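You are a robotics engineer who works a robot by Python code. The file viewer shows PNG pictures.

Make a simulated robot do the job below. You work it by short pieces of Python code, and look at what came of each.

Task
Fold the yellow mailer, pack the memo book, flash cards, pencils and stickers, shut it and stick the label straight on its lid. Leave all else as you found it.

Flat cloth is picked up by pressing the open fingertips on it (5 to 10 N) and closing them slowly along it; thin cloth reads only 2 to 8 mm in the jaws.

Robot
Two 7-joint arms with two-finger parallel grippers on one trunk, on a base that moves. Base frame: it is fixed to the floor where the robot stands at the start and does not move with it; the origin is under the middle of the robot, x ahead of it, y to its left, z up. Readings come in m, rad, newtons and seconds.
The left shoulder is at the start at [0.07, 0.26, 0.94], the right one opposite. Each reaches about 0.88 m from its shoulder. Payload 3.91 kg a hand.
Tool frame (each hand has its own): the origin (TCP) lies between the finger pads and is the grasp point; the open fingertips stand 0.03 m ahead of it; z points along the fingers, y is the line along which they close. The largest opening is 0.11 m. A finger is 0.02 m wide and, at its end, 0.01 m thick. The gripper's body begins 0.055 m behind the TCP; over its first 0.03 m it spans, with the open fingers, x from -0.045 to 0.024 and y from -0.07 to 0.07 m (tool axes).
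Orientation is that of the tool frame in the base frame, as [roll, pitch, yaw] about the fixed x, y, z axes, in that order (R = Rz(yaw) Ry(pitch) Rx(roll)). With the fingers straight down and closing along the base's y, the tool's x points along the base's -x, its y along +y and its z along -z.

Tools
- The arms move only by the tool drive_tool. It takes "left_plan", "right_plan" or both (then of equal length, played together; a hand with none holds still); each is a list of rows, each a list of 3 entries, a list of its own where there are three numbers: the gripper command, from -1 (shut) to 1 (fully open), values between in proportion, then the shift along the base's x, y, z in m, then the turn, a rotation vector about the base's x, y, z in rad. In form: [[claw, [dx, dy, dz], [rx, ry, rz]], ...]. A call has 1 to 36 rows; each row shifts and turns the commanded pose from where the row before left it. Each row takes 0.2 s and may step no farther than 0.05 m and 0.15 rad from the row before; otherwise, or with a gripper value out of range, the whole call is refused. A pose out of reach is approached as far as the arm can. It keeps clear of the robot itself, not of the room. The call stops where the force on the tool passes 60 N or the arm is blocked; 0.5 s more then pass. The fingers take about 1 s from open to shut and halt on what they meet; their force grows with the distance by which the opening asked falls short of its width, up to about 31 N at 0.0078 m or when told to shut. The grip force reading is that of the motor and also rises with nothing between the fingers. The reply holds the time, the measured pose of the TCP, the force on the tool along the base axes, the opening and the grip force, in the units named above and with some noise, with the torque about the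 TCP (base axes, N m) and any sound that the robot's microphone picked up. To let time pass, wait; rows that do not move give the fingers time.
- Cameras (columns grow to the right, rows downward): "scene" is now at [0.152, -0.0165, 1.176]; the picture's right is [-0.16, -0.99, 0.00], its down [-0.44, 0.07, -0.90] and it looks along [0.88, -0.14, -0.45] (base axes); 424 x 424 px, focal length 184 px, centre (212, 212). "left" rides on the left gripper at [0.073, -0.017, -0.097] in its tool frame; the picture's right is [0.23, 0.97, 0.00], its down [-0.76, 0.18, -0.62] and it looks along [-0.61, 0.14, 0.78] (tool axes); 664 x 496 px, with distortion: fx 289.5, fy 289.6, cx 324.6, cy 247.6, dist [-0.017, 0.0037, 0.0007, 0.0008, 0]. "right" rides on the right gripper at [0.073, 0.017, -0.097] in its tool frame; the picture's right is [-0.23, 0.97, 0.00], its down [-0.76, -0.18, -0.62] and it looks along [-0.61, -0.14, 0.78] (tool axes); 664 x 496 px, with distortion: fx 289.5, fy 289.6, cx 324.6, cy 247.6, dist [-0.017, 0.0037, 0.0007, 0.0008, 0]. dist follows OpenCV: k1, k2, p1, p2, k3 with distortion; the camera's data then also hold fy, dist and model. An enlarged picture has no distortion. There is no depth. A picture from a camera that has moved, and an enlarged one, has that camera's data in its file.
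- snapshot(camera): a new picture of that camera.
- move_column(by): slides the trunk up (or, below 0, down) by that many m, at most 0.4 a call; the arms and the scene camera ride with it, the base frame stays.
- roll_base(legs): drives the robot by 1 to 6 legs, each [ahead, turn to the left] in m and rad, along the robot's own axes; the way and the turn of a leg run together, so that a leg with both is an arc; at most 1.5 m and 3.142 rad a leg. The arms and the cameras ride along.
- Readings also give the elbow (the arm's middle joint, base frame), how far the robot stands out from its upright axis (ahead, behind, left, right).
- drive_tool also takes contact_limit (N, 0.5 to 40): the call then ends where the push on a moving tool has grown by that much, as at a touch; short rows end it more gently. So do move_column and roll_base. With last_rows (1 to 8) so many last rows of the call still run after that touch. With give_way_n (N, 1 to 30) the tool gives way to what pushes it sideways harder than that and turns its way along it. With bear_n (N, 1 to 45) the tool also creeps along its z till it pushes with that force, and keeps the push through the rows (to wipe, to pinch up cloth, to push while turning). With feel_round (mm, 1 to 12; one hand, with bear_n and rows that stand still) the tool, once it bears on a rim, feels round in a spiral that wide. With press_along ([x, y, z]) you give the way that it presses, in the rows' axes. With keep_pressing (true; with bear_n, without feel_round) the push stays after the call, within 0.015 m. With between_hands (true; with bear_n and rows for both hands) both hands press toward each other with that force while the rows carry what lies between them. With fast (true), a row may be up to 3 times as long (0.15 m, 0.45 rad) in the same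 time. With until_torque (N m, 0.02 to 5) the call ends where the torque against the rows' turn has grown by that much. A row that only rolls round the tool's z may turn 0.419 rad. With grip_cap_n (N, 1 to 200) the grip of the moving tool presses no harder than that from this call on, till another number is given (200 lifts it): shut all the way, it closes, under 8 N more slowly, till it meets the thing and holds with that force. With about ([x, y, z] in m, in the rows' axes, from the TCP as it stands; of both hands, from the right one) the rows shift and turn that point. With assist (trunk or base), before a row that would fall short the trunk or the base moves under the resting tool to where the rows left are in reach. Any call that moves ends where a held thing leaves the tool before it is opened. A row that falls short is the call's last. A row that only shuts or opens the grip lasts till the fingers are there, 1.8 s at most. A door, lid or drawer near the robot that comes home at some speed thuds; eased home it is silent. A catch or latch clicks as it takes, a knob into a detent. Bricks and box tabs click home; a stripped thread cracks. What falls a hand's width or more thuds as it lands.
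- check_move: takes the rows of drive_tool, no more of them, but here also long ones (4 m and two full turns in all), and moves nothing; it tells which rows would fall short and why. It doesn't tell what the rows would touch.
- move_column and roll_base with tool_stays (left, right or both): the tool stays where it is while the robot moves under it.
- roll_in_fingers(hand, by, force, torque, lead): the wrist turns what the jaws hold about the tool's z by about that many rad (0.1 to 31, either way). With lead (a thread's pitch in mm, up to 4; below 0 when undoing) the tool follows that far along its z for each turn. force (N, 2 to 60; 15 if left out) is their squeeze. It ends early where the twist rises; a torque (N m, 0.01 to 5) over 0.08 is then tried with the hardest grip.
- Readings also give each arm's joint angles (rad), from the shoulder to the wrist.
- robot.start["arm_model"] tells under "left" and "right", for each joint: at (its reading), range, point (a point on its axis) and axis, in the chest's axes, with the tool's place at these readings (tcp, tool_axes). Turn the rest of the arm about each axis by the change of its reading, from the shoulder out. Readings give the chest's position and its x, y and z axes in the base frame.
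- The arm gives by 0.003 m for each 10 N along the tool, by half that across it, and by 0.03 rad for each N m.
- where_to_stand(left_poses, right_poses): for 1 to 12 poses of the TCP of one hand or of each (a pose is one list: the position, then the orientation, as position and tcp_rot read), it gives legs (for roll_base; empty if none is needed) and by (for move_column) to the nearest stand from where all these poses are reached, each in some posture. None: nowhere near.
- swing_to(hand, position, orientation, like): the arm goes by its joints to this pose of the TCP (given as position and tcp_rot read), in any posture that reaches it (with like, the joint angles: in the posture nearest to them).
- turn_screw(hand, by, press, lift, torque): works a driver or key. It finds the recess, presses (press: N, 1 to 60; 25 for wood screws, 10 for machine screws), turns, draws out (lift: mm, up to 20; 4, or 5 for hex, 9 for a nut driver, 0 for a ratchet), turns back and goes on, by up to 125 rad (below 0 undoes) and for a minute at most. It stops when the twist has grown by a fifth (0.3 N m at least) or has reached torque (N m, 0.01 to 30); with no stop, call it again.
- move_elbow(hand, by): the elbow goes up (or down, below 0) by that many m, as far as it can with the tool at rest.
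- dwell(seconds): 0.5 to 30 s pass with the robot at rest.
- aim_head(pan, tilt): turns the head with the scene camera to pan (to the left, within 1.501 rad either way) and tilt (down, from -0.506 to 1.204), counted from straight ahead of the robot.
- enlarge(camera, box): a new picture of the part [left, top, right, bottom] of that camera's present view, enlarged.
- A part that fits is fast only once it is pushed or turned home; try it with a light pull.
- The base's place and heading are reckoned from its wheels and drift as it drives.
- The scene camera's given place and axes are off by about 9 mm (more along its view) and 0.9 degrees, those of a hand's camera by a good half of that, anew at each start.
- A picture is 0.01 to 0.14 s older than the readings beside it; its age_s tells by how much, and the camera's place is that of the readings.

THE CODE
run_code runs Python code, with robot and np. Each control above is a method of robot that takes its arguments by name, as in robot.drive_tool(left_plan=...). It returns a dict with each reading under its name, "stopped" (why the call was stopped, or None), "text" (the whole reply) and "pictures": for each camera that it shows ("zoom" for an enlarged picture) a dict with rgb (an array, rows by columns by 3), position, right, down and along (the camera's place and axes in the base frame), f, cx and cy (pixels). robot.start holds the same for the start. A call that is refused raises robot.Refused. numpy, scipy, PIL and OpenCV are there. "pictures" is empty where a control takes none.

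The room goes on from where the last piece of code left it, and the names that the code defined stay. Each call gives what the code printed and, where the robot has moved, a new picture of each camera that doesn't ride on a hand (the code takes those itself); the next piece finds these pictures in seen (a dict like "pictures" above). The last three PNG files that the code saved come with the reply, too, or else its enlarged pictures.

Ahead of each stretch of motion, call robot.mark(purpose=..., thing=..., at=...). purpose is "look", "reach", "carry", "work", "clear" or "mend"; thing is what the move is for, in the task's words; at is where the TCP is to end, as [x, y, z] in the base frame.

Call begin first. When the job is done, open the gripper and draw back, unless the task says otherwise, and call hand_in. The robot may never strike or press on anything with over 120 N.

Request:
begin()

```text
The code runs in /workdir/runs/start0.
clock: 0.0
left_position: [0.4009, 0.4761, 0.9943]
left_tcp_rot: [3.141, 0.0, -3.141]
left_ft_force: [-0.5, 0.2, -0.1]
left_ft_torque: [-0.01, -0.01, 0.02]
left_opening: 0.1101
left_gripper_force: 0.1
left_joint angles: [-0.136, 2.525, 0.216, 1.772, -1.288, 0.913, 2.091]
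left_elbow: [0.1439, 0.4727, 1.2447]
right_position: [0.4389, -0.2957, 1.0428]
right_tcp_rot: [3.141, 0.001, 3.14]
right_ft_force: [0.7, 0.2, -0.4]
right_ft_torque: [-0.07, -0.04, 0.0]
right_opening: 0.1101
right_gripper_force: 0.0
right_joint angles: [2.794, 0.447, -2.347, 1.702, -1.459, 1.012, 2.435]
right_elbow: [0.2094, -0.4044, 1.2637]
trunk travel left (down, up): [-0.45, 0.49]
robot x, y, heading: [-0.003, -0.0002, -0.002]
stands out: [0.493, 0.284, 0.551, 0.485]
chest position: [0.0002, 0.0005, 0.9393]
chest axes: [[1.0, 0.0, -0.0001], [0.0, 1.0, -0.0001], [0.0001, 0.0001, 1.0]]
head pan, tilt: [-0.161, 0.461]
at 0 s; pictures: scene
```

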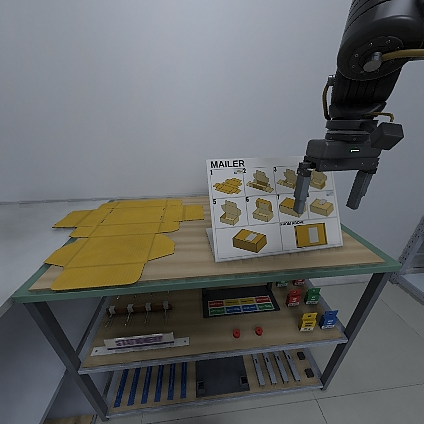

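```python
import numpy as np, cv2
from PIL import Image
print(robot.start.keys())
print(robot.start['text'] if 'text' in robot.start else '')
def sv(p,name): Image.fromarray(p['rgb']).save(name)
r=robot.enlarge(camera='scene',box=[200,150,350,270]); sv(r['pictures']['zoom'],'a.png'); print({k:v for k,v in r['pictures']['zoom'].items() if k!='rgb'}, r['pictures']['zoom']['rgb'].shape)
r=robot.snapshot(camera='left'); sv(r['pictures']['left'],'b.png'); print({k:v for k,v in r['pictures']['left'].items() if k!='rgb'})
r=robot.snapshot(camera='right'); sv(r['pictures']['right'],'c.png')
print(robot.start['arm_model'])
```

```text
dict_keys(['stopped', 'text', 'clock', 'left_position', 'left_tcp_rot', 'left_ft_force', 'left_ft_torque', 'left_opening', 'left_gripper_force', 'left_joint angles', 'left_elbow', 'right_position', 'right_tcp_rot', 'right_ft_force', 'right_ft_torque', 'right_opening', 'right_gripper_force', 'right_joint angles', 'right_elbow', 'trunk travel left (down, up)', 'robot x, y, heading', 'stands out', 'chest position', 'chest axes', 'head pan, tilt', 'pictures', 'arm_model'])
clock: 0.0
left_position: [0.4009, 0.4761, 0.9943]
left_tcp_rot: [3.141, 0.0, -3.141]
left_ft_force: [-0.5, 0.2, -0.1]
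left_ft_torque: [-0.01, -0.01, 0.02]
left_opening: 0.1101
left_gripper_force: 0.1
left_joint angles: [-0.136, 2.525, 0.216, 1.772, -1.288, 0.913, 2.091]
left_elbow: [0.1439, 0.4727, 1.2447]
right_position: [0.4389, -0.2957, 1.0428]
right_tcp_rot: [3.141, 0.001, 3.14]
right_ft_force: [0.7, 0.2, -0.4]
right_ft_torque: [-0.07, -0.04, 0.0]
right_opening: 0.1101
right_gripper_force: 0.0
right_joint angles: [2.794, 0.447, -2.347, 1.702, -1.459, 1.012, 2.435]
right_elbow: [0.2094, -0.4044, 1.2637]
trunk travel left (down, up): [-0.45, 0.49]
robot x, y, heading: [-0.003, -0.0002, -0.002]
stands out: [0.493, 0.284, 0.551, 0.485]
chest position: [0.0002, 0.0005, 0.9393]
chest axes: [[1.0, 0.0, -0.0001], [0.0, 1.0, -0.0001], [0.0001, 0.0001, 1.0]]
head pan, tilt: [-0.161, 0.461]
{'position': array([ 0.152 , -0.0165,  1.176 ]), 'right': array([-1.600e-01, -9.871e-01,  1.000e-04]), 'down': array([-0.4394,  0.0712, -0.8955]), 'along': array([ 0.8839, -0.1433, -0.4451]), 'f': 521.5, 'cx': 33.9, 'cy': 217.7, 'age_s': 0.053} (424, 424, 3)
{'position': array([0.3278, 0.4602, 1.0899]), 'right': array([-2.261e-01,  9.741e-01, -1.000e-04]), 'down': array([0.7611, 0.1766, 0.6242]), 'along': array([ 0.608 ,  0.141 , -0.7812]), 'f': 289.5, 'cx': 324.6, 'cy': 247.6, 'fy': 289.6, 'dist': array([-0.017 ,  0.0037,  0.0007,  0.0008,  0.    ]), 'model': 'radial', 'age_s': 0.043}
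{'left': {'at': [-0.13561, 2.52584, 0.21555, 1.77099, -1.28858, 0.91193, 2.09056], 'range': [[-1.15192, 2.96706], [-0.40143, 2.56563], [-2.56563, 2.56563], [0.03491, 2.51327], [-1.46608, 1.46608], [-2.00713, 2.00713], [-3.00197, 3.00197]], 'point': [[0.0699, 0.1877, 0.0001], [0.0699, 0.2601, 0.0001], [0.0824, 0.3257, 0.0919], [0.1422, 0.4732, 0.3059], [0.3704, 0.4233, 0.2909], [0.4009, 0.4765, 0.2434], [0.4009, 0.4765, 0.1884]], 'axis': [[0.0, -1.0, -0.0001], [0.9908, 0.0, -0.1352], [-0.1103, -0.5776, -0.8088], [0.1357, 0.7974, -0.5879], [-0.3039, -0.5313, -0.7908], [-0.8679, 0.4967, -0.0001], [-0.0002, 0.0, 1.0]], 'slides': [False, False, False, False, False, False, False], 'tcp': [0.4009, 0.4766, 0.0534], 'tool_axes': [[-1.0, 0.0, -0.0002], [0.0, 1.0, 0.0], [0.0002, 0.0, -1.0]]}, 'right': {'at': [2.79497, 0.44663, -2.34729, 1.70152, -1.45997, 1.01177, 2.43421], 'range': [[-1.15192, 2.96706], [-0.40143, 2.56563], [-2.56563, 2.56563], [0.03491, 2.51327], [-1.46608, 1.46608], [-2.00713, 2.00713], [-3.00197, 3.00197]], 'point': [[0.0699, -0.1879, 0.0001], [0.0699, -0.2602, 0.0001], [0.1046, -0.3093, 0.0964], [0.2094, -0.4038, 0.3227], [0.3884, -0.2533, 0.3352], [0.4384, -0.2961, 0.2941], [0.4384, -0.2961, 0.2391]], 'axis': [[0.0, -1.0, -0.0001], [0.9406, 0.0, -0.3395], [0.3062, -0.432, 0.8483], [-0.5682, 0.632, 0.527], [0.4032, -0.3445, 0.8478], [0.6501, 0.7598, -0.0004], [-0.0001, -0.0004, -1.0]], 'slides': [False, False, False, False, False, False, False], 'tcp': [0.4383, -0.2962, 0.1041], 'tool_axes': [[-1.0, 0.0003, 0.0001], [0.0003, 1.0, -0.0004], [-0.0001, -0.0004, -1.0]]}}
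at 0 s; pictures: a.png, b.png, c.png
```

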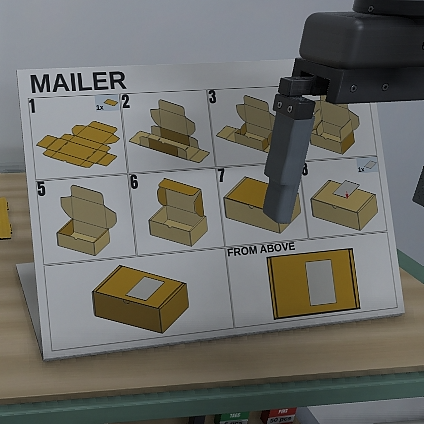

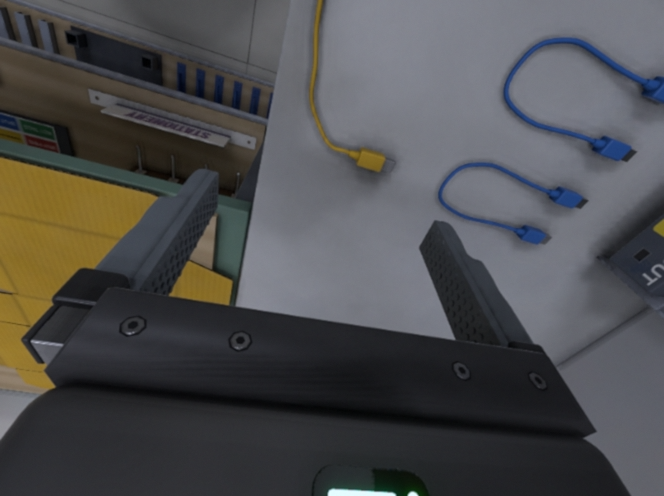

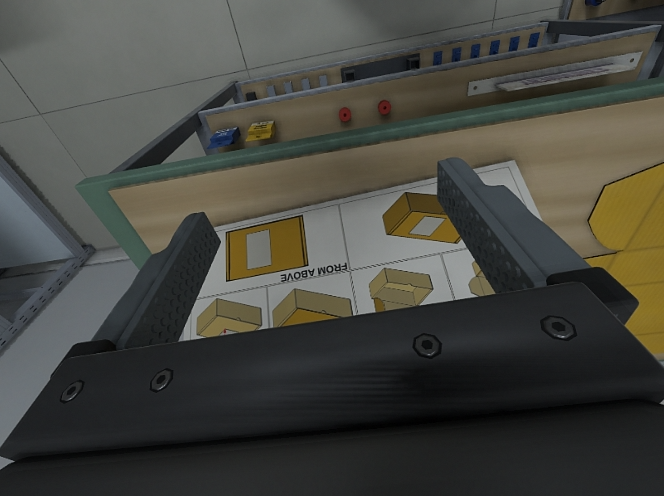

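```python
def zoom(cam,box,name,scale=2):
    r=robot.enlarge(camera=cam,box=box); p=r['pictures']['zoom']
    im=Image.fromarray(p['rgb'])
    if scale!=1: im=im.resize((int(im.width*scale),int(im.height*scale)),Image.LANCZOS)
    im.save(name); return p
zoom('scene',[205,160,275,230],'a.png')
zoom('scene',[270,160,340,230],'b.png')
zoom('scene',[275,195,345,265],'c.png')
```

```text
at 0 s; pictures: a.png, b.png, c.png
```

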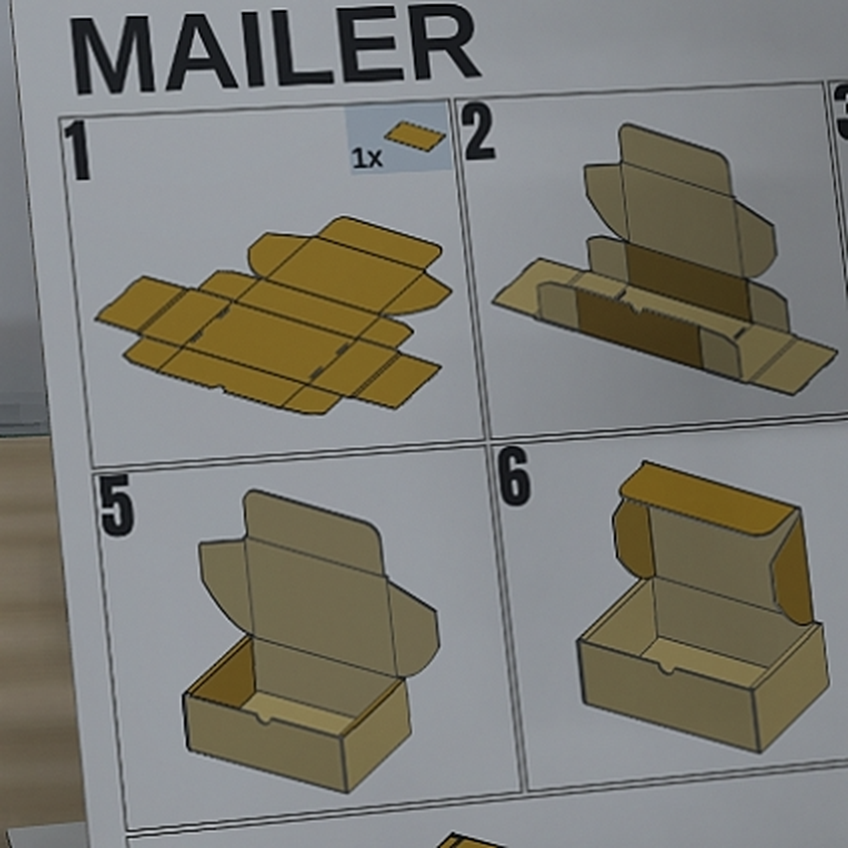

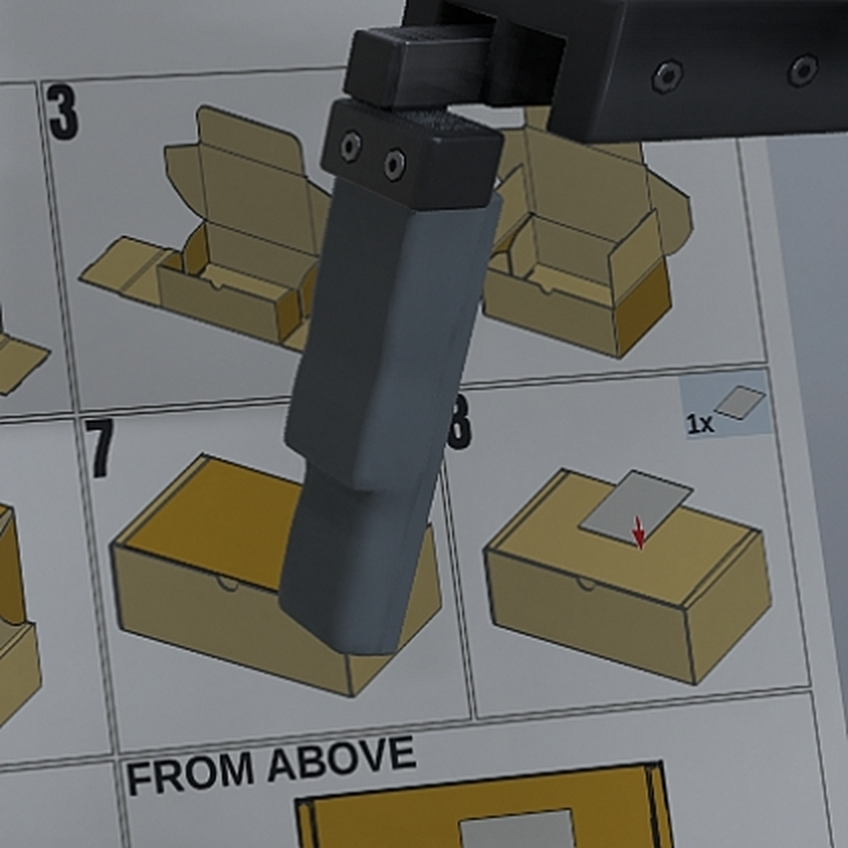

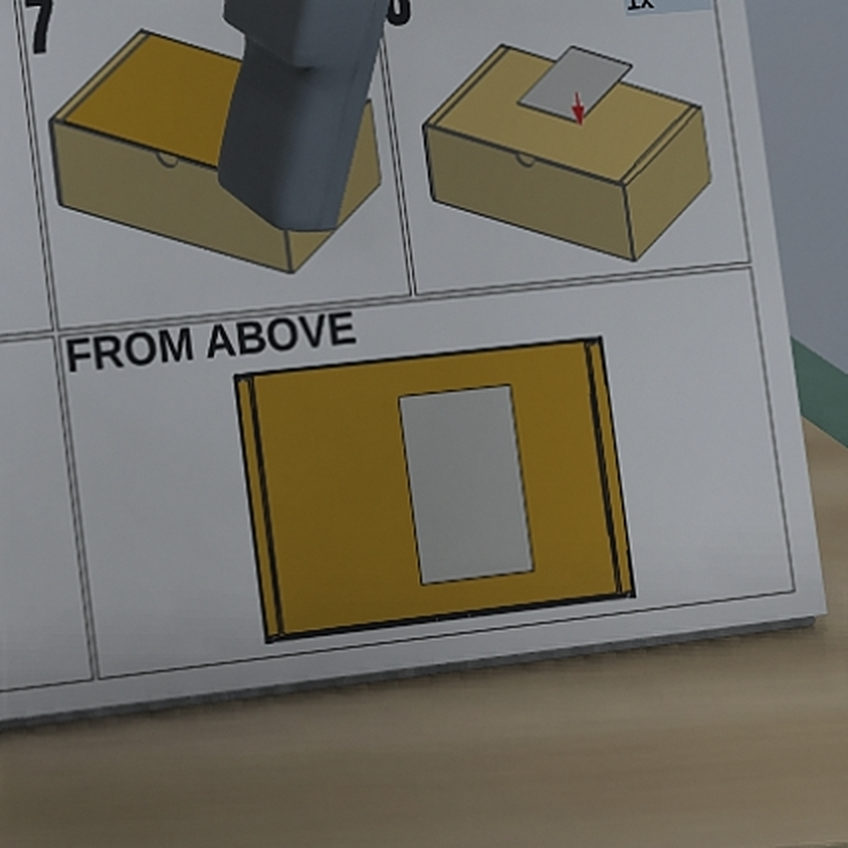

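```python
zoom('scene',[30,160,215,345],'a.png')
zoom('scene',[190,270,350,430-6],'b.png')
zoom('scene',[70,270,220,420],'c.png')
```

```text
at 0 s; pictures: a.png, b.png, c.png
```

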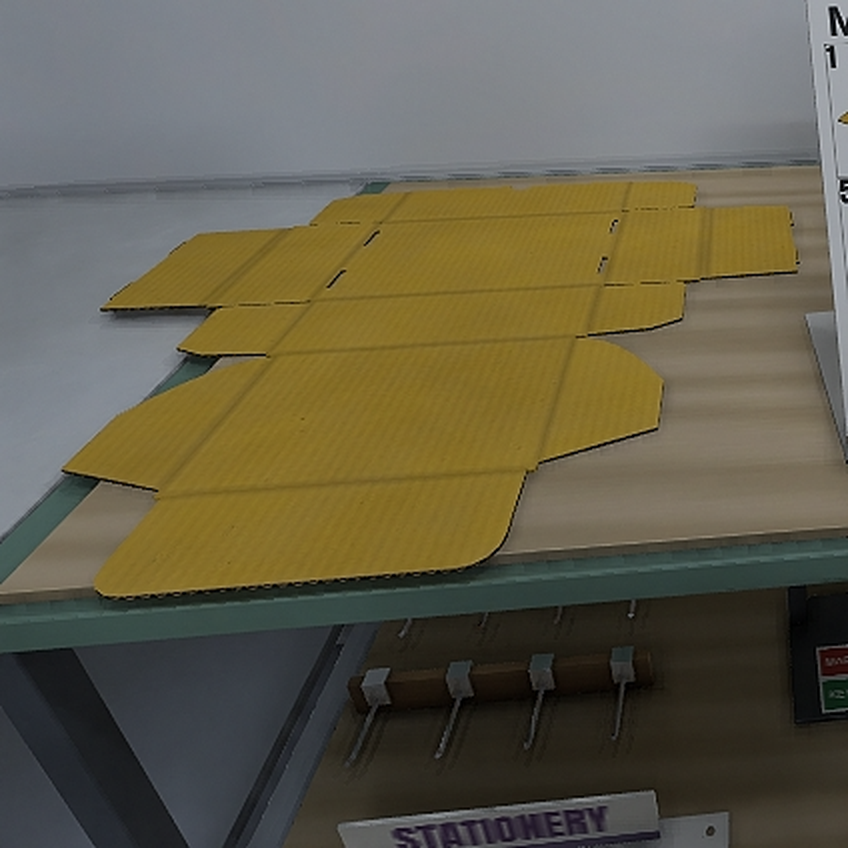

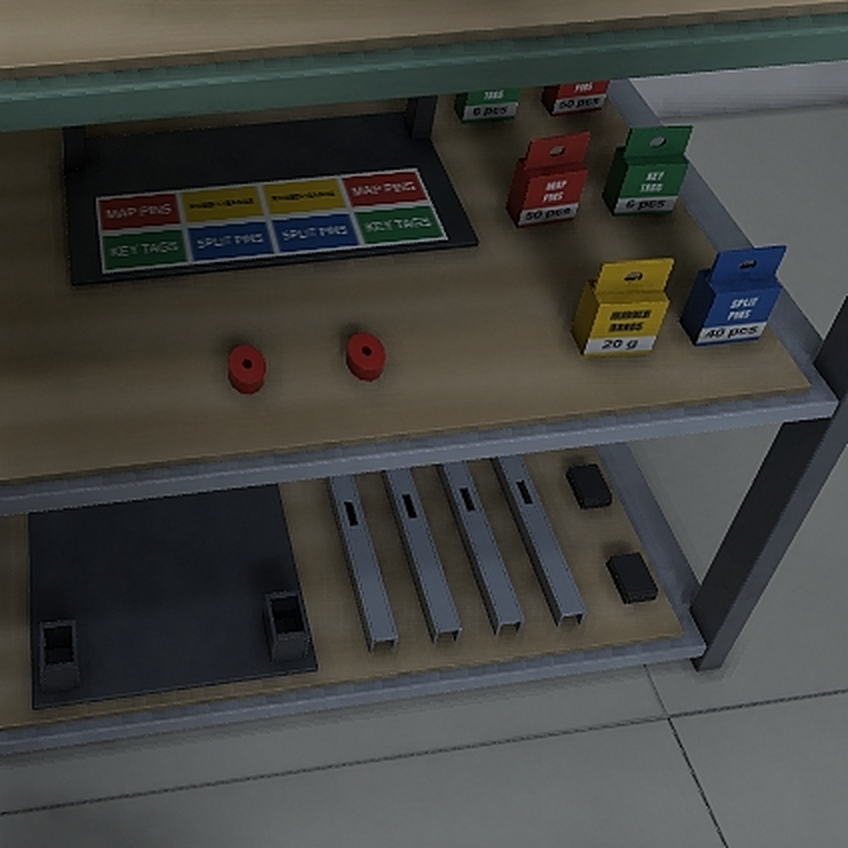

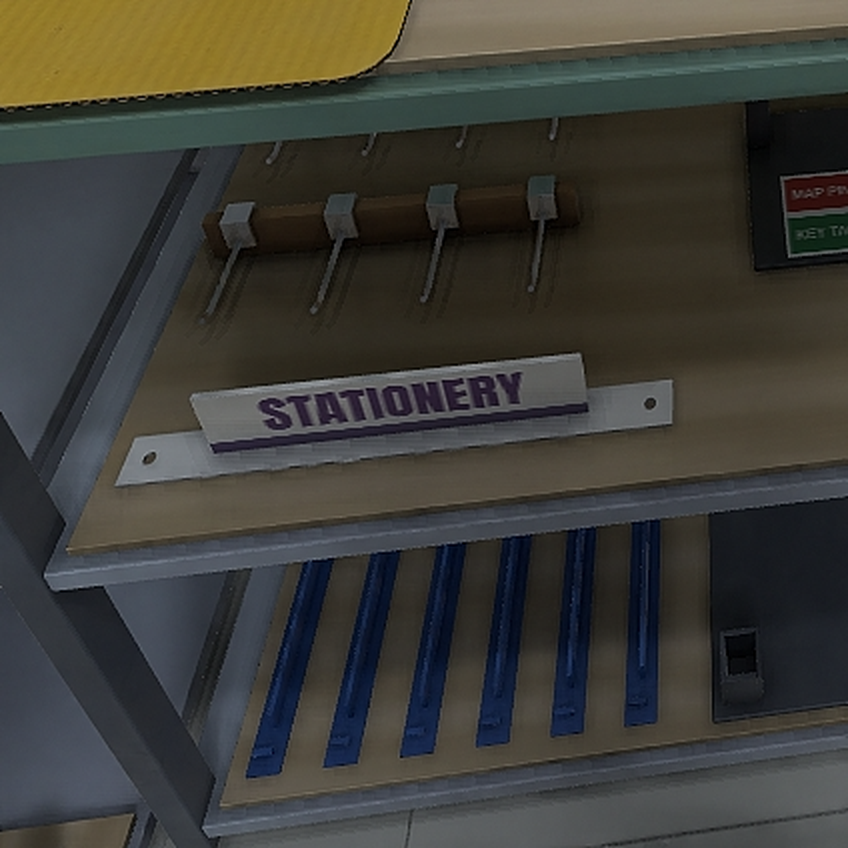

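```python
robot.mark(purpose='look',thing='things to pack',at=[0.4009,0.4761,0.9943])
r=robot.aim_head(pan=0.95,tilt=0.55); print(r['text'])
```

```text
clock: 1.7
left_position: [0.4009, 0.4761, 0.9943]
left_tcp_rot: [3.141, 0.0, -3.141]
left_ft_force: [0.2, 0.5, -0.2]
left_ft_torque: [0.04, -0.01, 0.0]
left_opening: 0.1101
left_gripper_force: 0.1
left_joint angles: [-0.136, 2.525, 0.216, 1.772, -1.288, 0.913, 2.091]
left_elbow: [0.1439, 0.4727, 1.2447]
right_position: [0.4389, -0.2957, 1.0428]
right_tcp_rot: [3.141, 0.001, 3.14]
right_ft_force: [0.0, 0.0, -1.2]
right_ft_torque: [0.0, -0.01, 0.01]
right_opening: 0.1101
right_gripper_force: 0.1
right_joint angles: [2.794, 0.447, -2.347, 1.702, -1.459, 1.012, 2.435]
right_elbow: [0.2094, -0.4044, 1.2637]
trunk travel left (down, up): [-0.45, 0.49]
robot x, y, heading: [-0.003, -0.0002, -0.002]
stands out: [0.493, 0.284, 0.551, 0.485]
chest position: [0.0002, 0.0005, 0.9393]
chest axes: [[1.0, 0.0, -0.0001], [0.0, 1.0, -0.0001], [0.0001, 0.0001, 1.0]]
head pan, tilt: [0.946, 0.55]
at 2 s; pictures: scene
```

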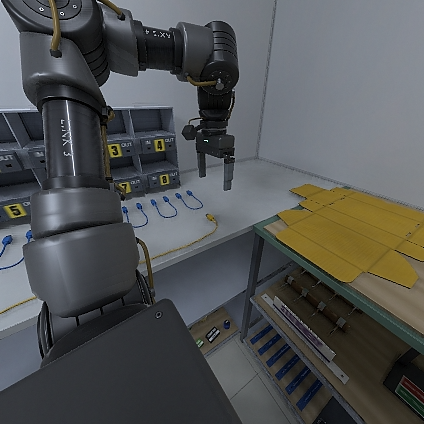

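```python
S_left=seen['scene']
zoom('scene',[170,290,250,370],'a.png')
zoom('scene',[250,150,424,324],'b.png')
r=robot.aim_head(pan=-1.2,tilt=0.5)
S_right=r['pictures']['scene'] if r['pictures'] else None
```

```text
at 4 s; pictures: scene, a.png, b.png
```

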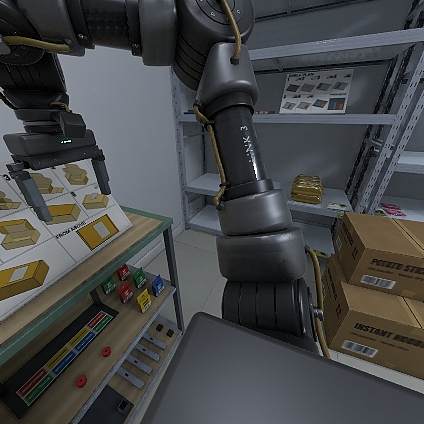

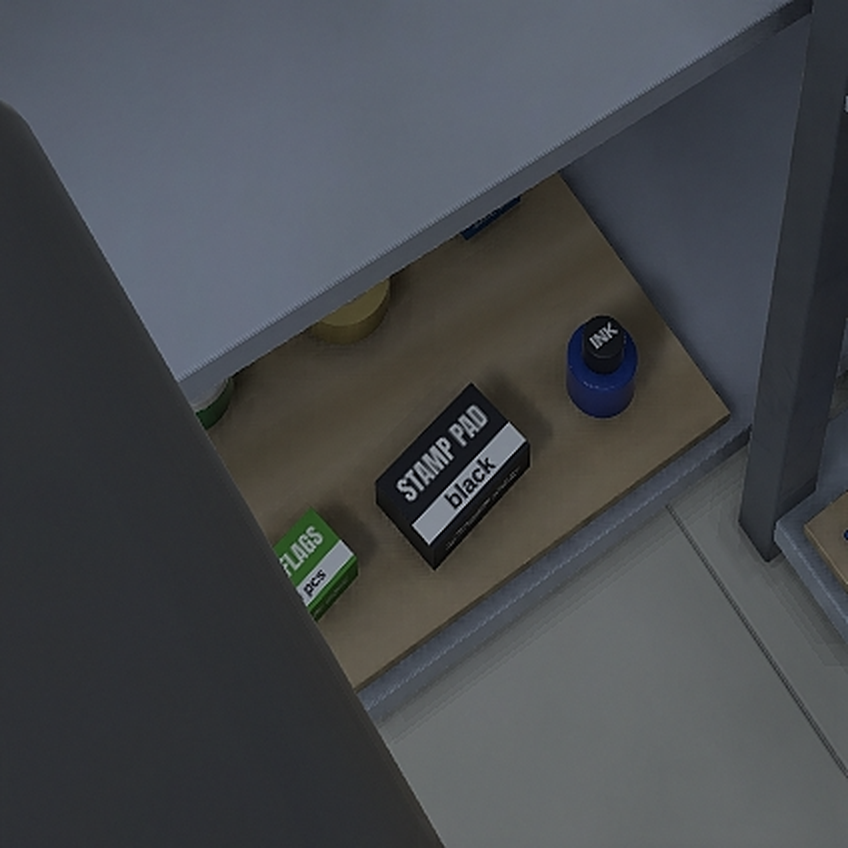

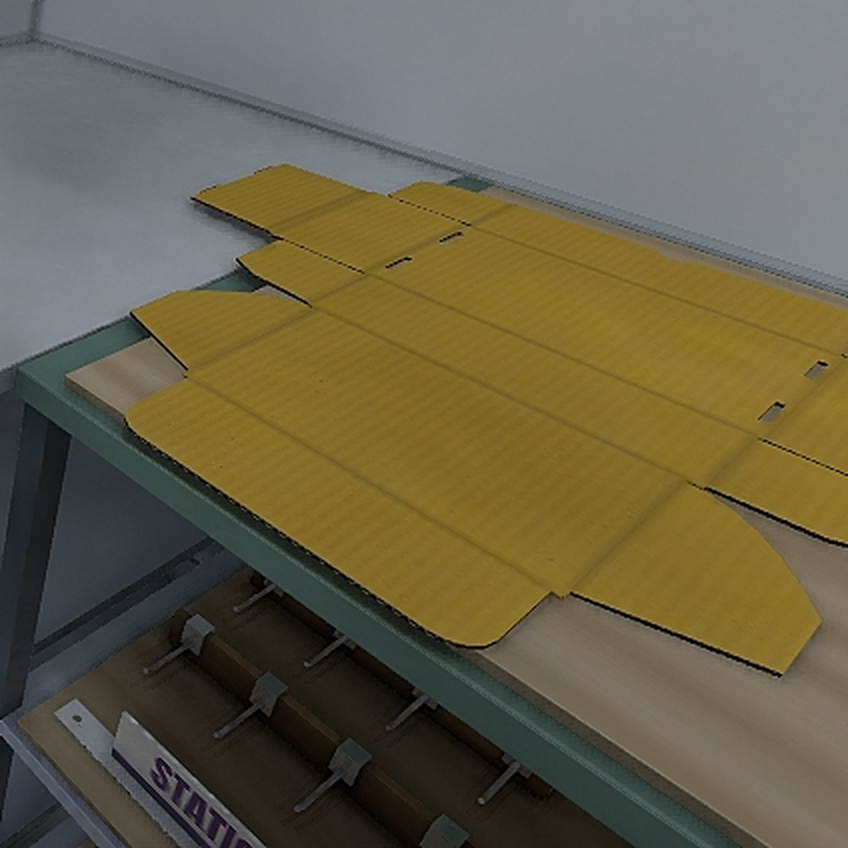

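```python
S_right=seen['scene']
zoom('scene',[260,50,370,160],'a.png')
zoom('scene',[280,140,424,284],'b.png')
zoom('scene',[80,130,240,290],'c.png')
```

```text
at 4 s; pictures: a.png, b.png, c.png
```

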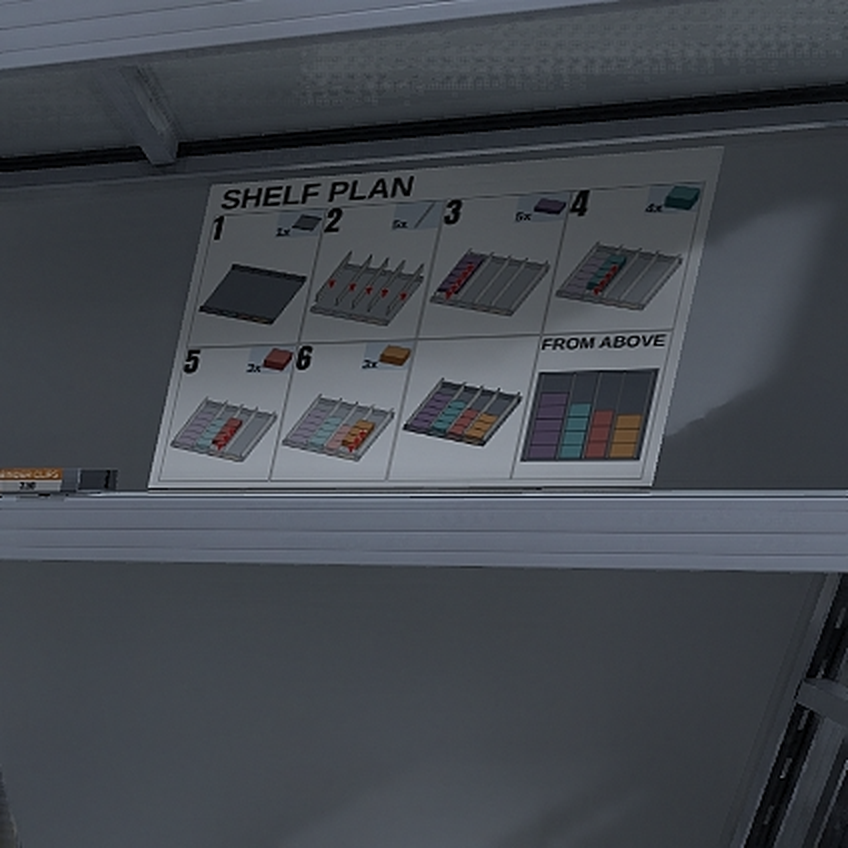

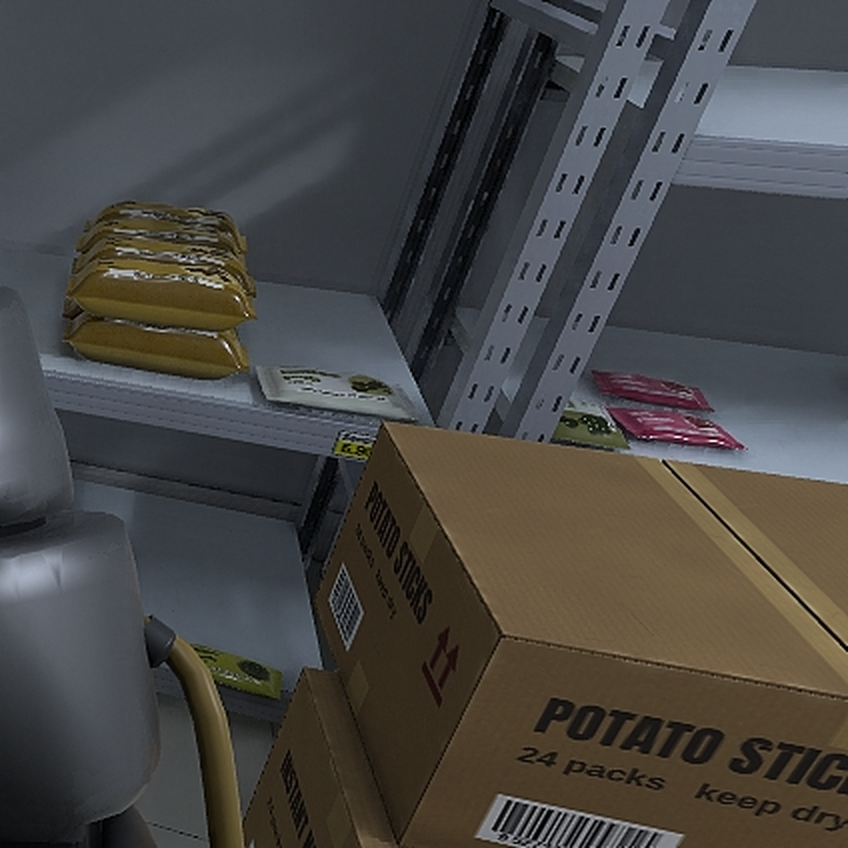

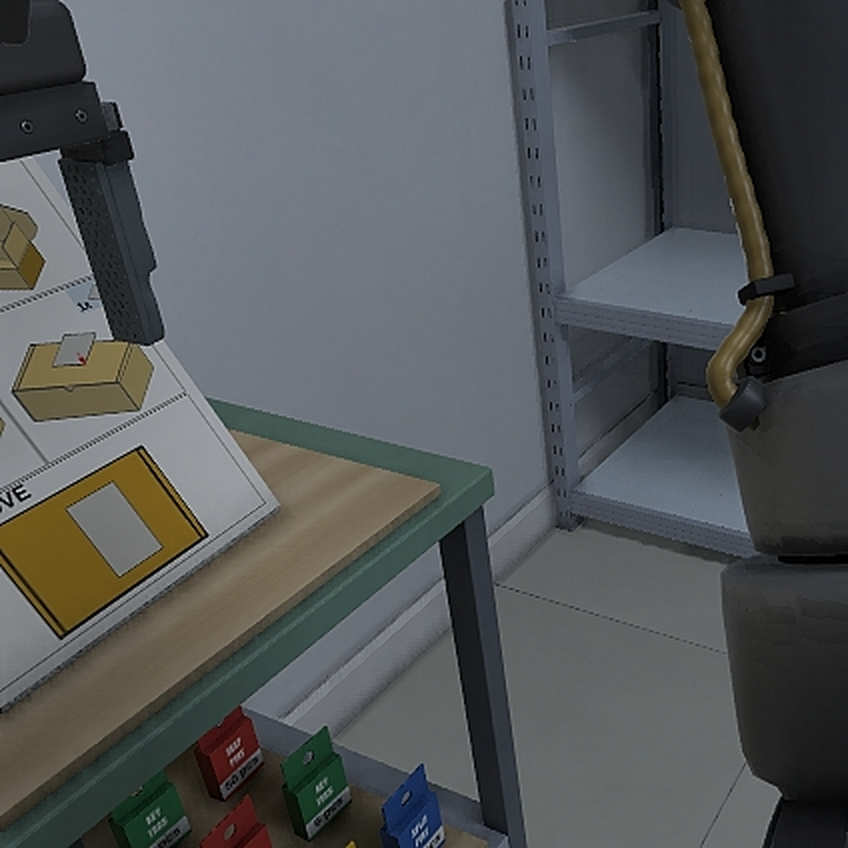

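```python
def ray(p,u,v):
    if 'dist' in p and p.get('dist') is not None:
        K=np.array([[p['f'],0,p['cx']],[0,p.get('fy',p['f']),p['cy']],[0,0,1]])
        xy=cv2.undistortPoints(np.array([[[u,v]]],float),K,np.array(p['dist'],float))[0,0]
    else: xy=[(u-p['cx'])/p['f'],(v-p['cy'])/p['f']]
    d=np.array(p['along'])+xy[0]*np.array(p['right'])+xy[1]*np.array(p['down'])
    return np.array(p['position'],float),d/np.linalg.norm(d)
def onz(p,u,v,z):
    o,d=ray(p,u,v); return o+d*(z-o[2])/d[2]
def onplane(p,u,v,P,n):
    o,d=ray(p,u,v); n=np.array(n,float); return o+d*((np.array(P)-o)@n)/(d@n)
def tri(*obs):
    A=np.zeros((3,3));b=np.zeros(3);rs=[]
    for p,u,v in obs:
        o,d=ray(p,u,v);M=np.eye(3)-np.outer(d,d);A+=M;b+=M@o;rs.append((o,M))
    X=np.linalg.solve(A,b); return X,[float(np.linalg.norm(M@(X-o))) for o,M in rs]
def proj(p,X):
    X=np.atleast_2d(X)-np.array(p['position']); c=np.stack([X@p['right'],X@p['down'],X@p['along']],1)
    if 'dist' in p and p.get('dist') is not None:
        K=np.array([[p['f'],0,p['cx']],[0,p.get('fy',p['f']),p['cy']],[0,0,1]])
        return cv2.projectPoints(c,np.zeros(3),np.zeros(3),K,np.array(p['dist'],float))[0][:,0]
    return np.stack([p['cx']+p['f']*c[:,0]/c[:,2],p['cy']+p['f']*c[:,1]/c[:,2]],1)
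np.set_printoptions(precision=4,suppress=True,linewidth=150)
S0=robot.start['pictures']['scene']
L0=robot.snapshot(camera='left')['pictures']['left']; R0=robot.snapshot(camera='right')['pictures']['right']
print(tri((S0,13,296),(S_left,254,225.5),(L0,252,202)))
print(tri((S0,402,265),(S_right,173,218),(R0,75,181)))
for uv in [(13,296),(402,265),(115,199),(216,262),(344,246)]: print(uv,onz(S0,*uv,0.76))
print(S_left['position'],S_right['position'])
```

```text
(array([0.5243, 0.4124, 0.7945]), [0.010043458211383355, 0.004731767078160029, 0.011826054937630148])
(array([ 0.4515, -0.6114,  0.8128]), [0.00895588993914854, 0.003933363607048571, 0.005618190508693337])
(13, 296) [0.5697 0.4487 0.76  ]
(402, 265) [ 0.5032 -0.6915  0.76  ]
(115, 199) [1.2397 0.3871 0.76  ]
(216, 262) [ 0.6125 -0.1044  0.76  ]
(344, 246) [ 0.6215 -0.5868  0.76  ]
[0.1089 0.0818 1.167 ] [ 0.087  -0.0953  1.1721]
at 4 s; pictures: none, as the robot has not moved
```

```python
robot.mark(purpose='look',thing='bench behind the board',at=[0.4009,0.4761,1.33])
r=robot.aim_head(pan=-0.05,tilt=0.75)
r=robot.move_column(by=0.35); print(r['text'])
```

```text
clock: 10.8
left_position: [0.4014, 0.4777, 1.3432]
left_tcp_rot: [3.141, 0.0, -3.141]
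left_ft_force: [0.2, -0.5, 0.0]
left_ft_torque: [0.01, -0.01, -0.02]
left_opening: 0.1101
left_gripper_force: 0.1
left_joint angles: [-0.138, 2.522, 0.218, 1.772, -1.292, 0.909, 2.091]
left_elbow: [0.1452, 0.4738, 1.5958]
right_position: [0.4388, -0.2966, 1.3932]
right_tcp_rot: [3.141, 0.001, 3.14]
right_ft_force: [-0.2, 0.0, 0.1]
right_ft_torque: [-0.01, 0.02, 0.02]
right_opening: 0.1101
right_gripper_force: 0.0
right_joint angles: [2.794, 0.449, -2.347, 1.705, -1.456, 1.009, 2.44]
right_elbow: [0.2114, -0.4052, 1.6157]
trunk travel left (down, up): [-0.8, 0.14]
robot x, y, heading: [-0.003, -0.0002, -0.002]
stands out: [0.493, 0.284, 0.552, 0.485]
chest position: [0.0005, 0.0005, 1.2906]
chest axes: [[1.0, 0.0, -0.0001], [0.0, 1.0, -0.0001], [0.0001, 0.0001, 1.0]]
head pan, tilt: [-0.052, 0.75]
at 11 s; pictures: scene
```

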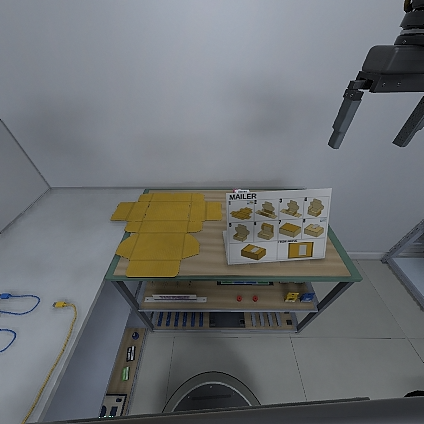

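```python
S1=seen['scene']
Z1a=zoom('scene',[100,170,230,300],'a.png')
Z1b=zoom('scene',[215,160,345,290],'b.png')
Z1c=zoom('scene',[215,170,285,240],'c.png')
print({k:v for k,v in Z1a.items() if k!='rgb'})
```

```text
{'position': array([ 0.1422, -0.0047,  1.498 ]), 'right': array([-0.052 , -0.9986,  0.0001]), 'down': array([-0.6812,  0.0354, -0.7313]), 'along': array([ 0.7303, -0.0381, -0.6821]), 'f': 601.7, 'cx': 365.3, 'cy': 137.0, 'age_s': 0.023}
at 11 s; pictures: a.png, b.png, c.png
```

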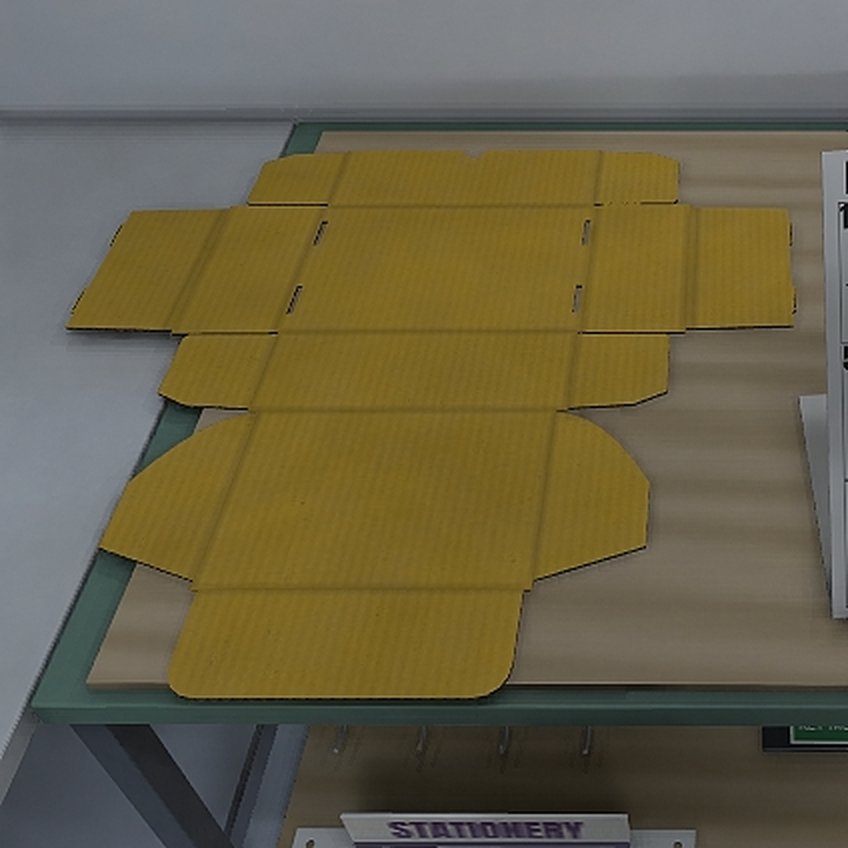

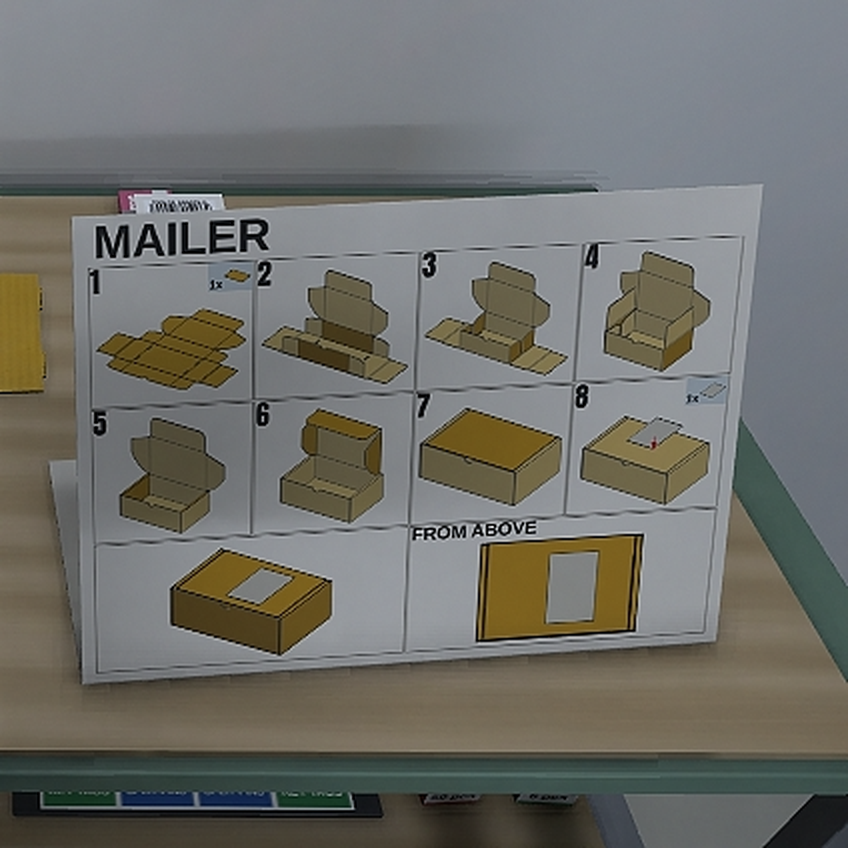

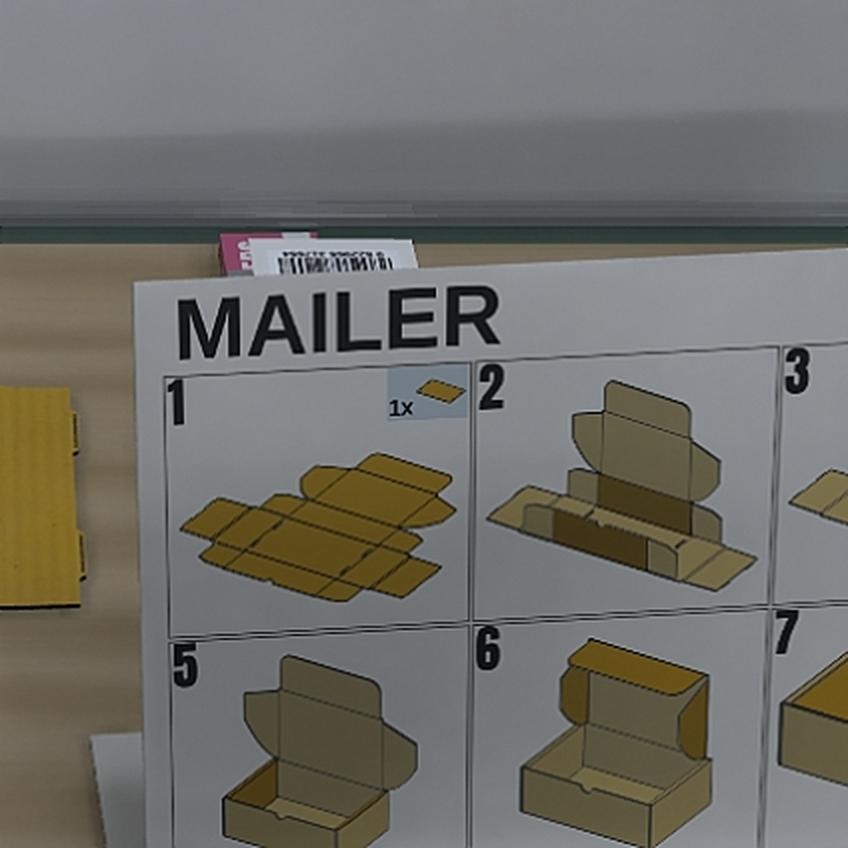

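```python
def rect(p,z,x0,x1,y0,y1,res=0.001,name=None,grid=0.05):
    xs=np.arange(x1,x0,-res); ys=np.arange(y1,y0,-res)
    X,Y=np.meshgrid(xs,ys,indexing='ij'); P=np.stack([X.ravel(),Y.ravel(),np.full(X.size,z)],1)
    uv=proj(p,P).astype(np.float32).reshape(len(xs),len(ys),2)
    im=cv2.remap(p['rgb'],uv[...,0],uv[...,1],cv2.INTER_CUBIC)
    im=np.ascontiguousarray(im)
    if grid:
        for gx in np.arange(np.ceil(x0/grid)*grid,x1,grid):
            r_=int(round((x1-gx)/res)); cv2.line(im,(0,r_),(12,r_),(255,0,0),1); cv2.putText(im,'%.2f'%gx,(14,r_+4),0,0.35,(255,0,0),1)
        for gy in np.arange(np.ceil(y0/grid)*grid,y1,grid):
            c_=int(round((y1-gy)/res)); cv2.line(im,(c_,0),(c_,12),(255,0,0),1); cv2.putText(im,'%.2f'%gy,(c_-14,24),0,0.35,(255,0,0),1)
        for gx in np.arange(np.ceil(x0/grid)*grid,x1,grid):
            for gy in np.arange(np.ceil(y0/grid)*grid,y1,grid):
                cv2.circle(im,(int(round((y1-gy)/res)),int(round((x1-gx)/res))),1,(255,0,0),-1)
    if name: Image.fromarray(im).save(name)
    return im
# earlier zoom: scene box [30,160,215,345], displayed 848
def from_box(box,u,v,n=848): return box[0]+u*(box[2]-box[0])/n, box[1]+v*(box[3]-box[1])/n
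b0=[30,160,215,345]; b1=[100,170,230,300]; bl=[250,150,424,324]
pts={'slotL near':((336,279),(294,299),(398,263)),'slotR near':((602,265),(577,298),(772,411)),'slotR far':((613,227),(586,232),(816,369)),
'lid corner R':((536,468),(533,588),(562,597)),'dustR tip':((659,429),(647,547),(780,675)),'dustL tip':((63,470),(99,547),(131,314))}
for k,(a,b,c) in pts.items():
    print(k,tri((S0,*from_box(b0,*a)),(S1,*from_box(b1,*b))),tri((S_left,*from_box(bl,*c)),(S1,*from_box(b1,*b)))[0])
rect(Z1a,0.80,0.44,1.12,-0.15,0.6,0.0008,'a.png');
```

```text
slotL near (array([0.8665, 0.3144, 0.8113]), [0.0010142947396424072, 0.0010142947396422101]) [0.8639 0.3187 0.8135]
slotR near (array([0.8541, 0.0836, 0.8124]), [0.0002689761352295193, 0.00026897613522948905]) [0.8531 0.0881 0.8146]
slotR far (array([0.9383, 0.0797, 0.8105]), [1.5298846801277395e-05, 1.529884680125823e-05]) [0.9338 0.0835 0.8156]
lid corner R (array([0.5798, 0.1005, 0.8173]), [0.00017342572637208962, 0.0001734257263721368]) [0.5866 0.1071 0.8084]
dustR tip (array([0.6094, 0.0268, 0.8142]), [0.00012798890439782087, 0.0001279889043978268]) [0.6149 0.0319 0.8087]
dustL tip (array([0.6313, 0.3943, 0.8114]), [0.0012557401088878703, 0.0012557401088878846]) [0.6307 0.3997 0.81  ]
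at 11 s; pictures: a.png
```

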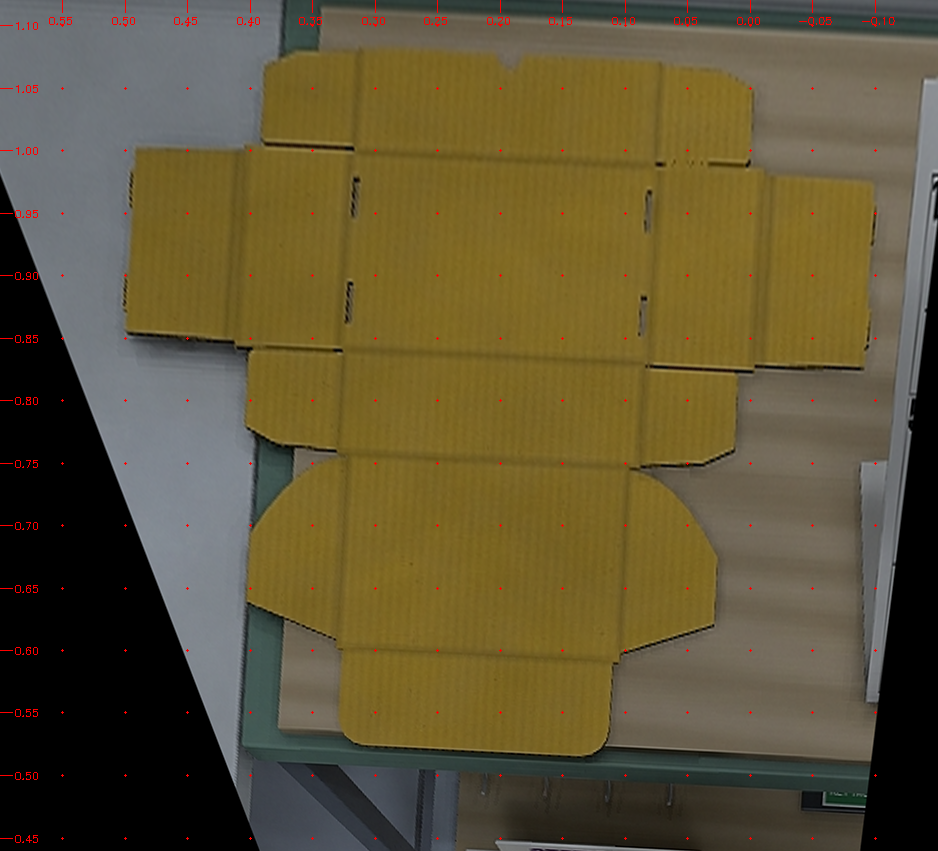

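```python
L1=robot.snapshot(camera='left')['pictures']['left']; R1=robot.snapshot(camera='right')['pictures']['right']
sv(L1,'b.png'); sv(R1,'c.png')
rect(Z1a,0.812,0.44,1.12,-0.15,0.55,0.0007,'a.png');
```

```text
at 11 s; pictures: b.png, c.png, a.png
```

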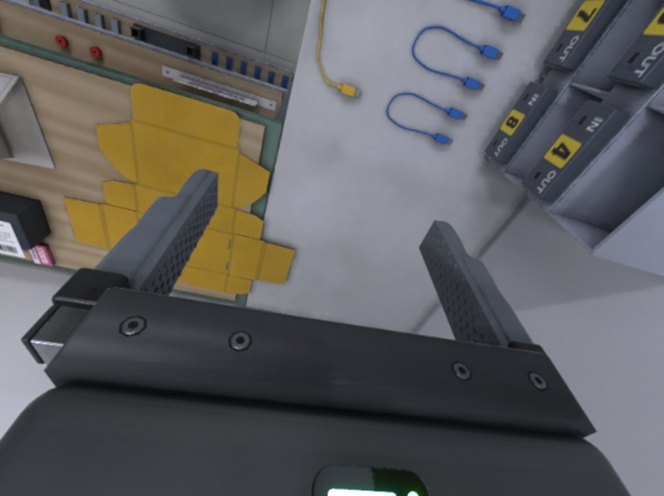

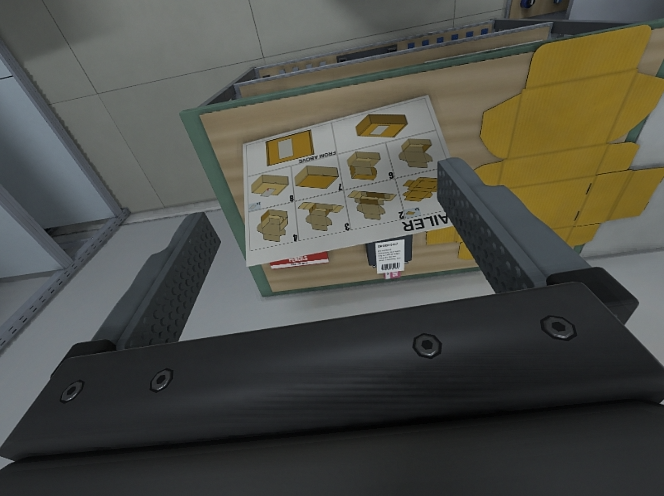

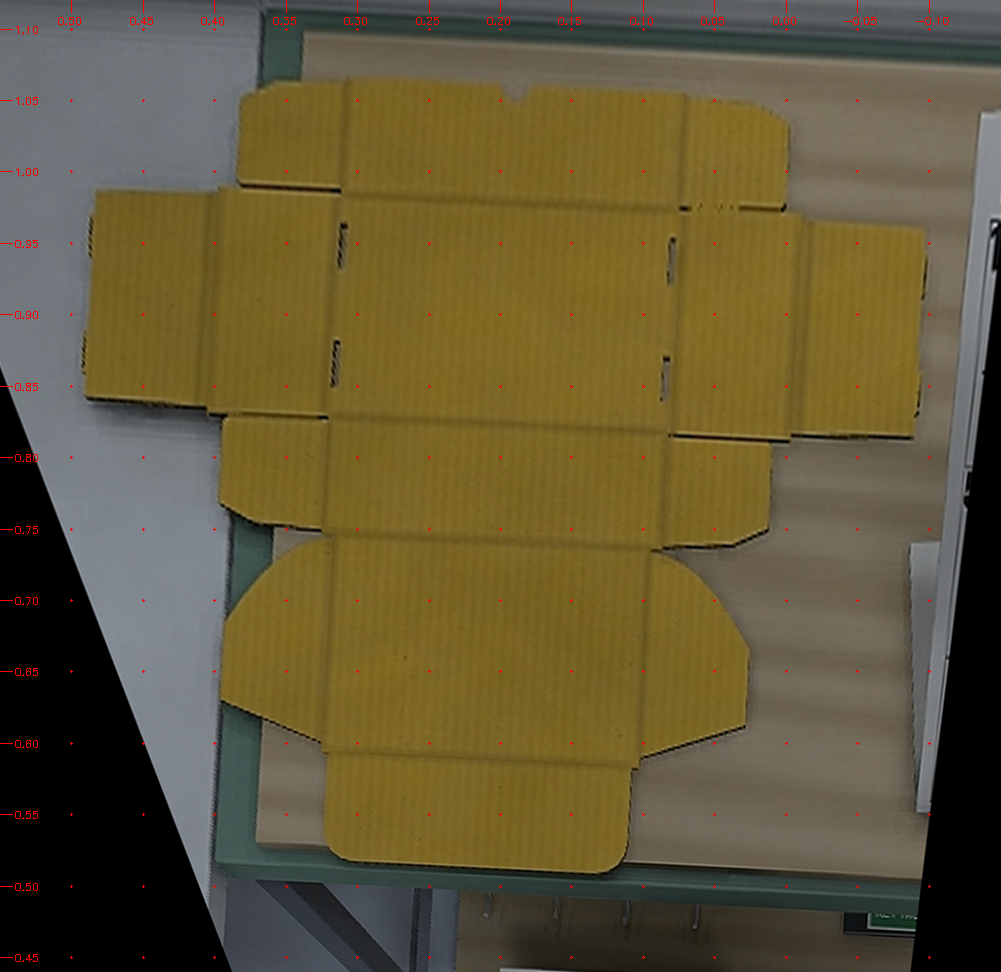

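```python
ZR=zoom('right',[255,190,435,325],'a.png',1.5)
ZL=zoom('left',[0,150,160,290],'b.png',1.5)
ZL2=zoom('left',[40,70,310,320],'c.png',1.5)
print(ZR['rgb'].shape)
```

```text
(498, 664, 3)
at 11 s; pictures: a.png, b.png, c.png
```

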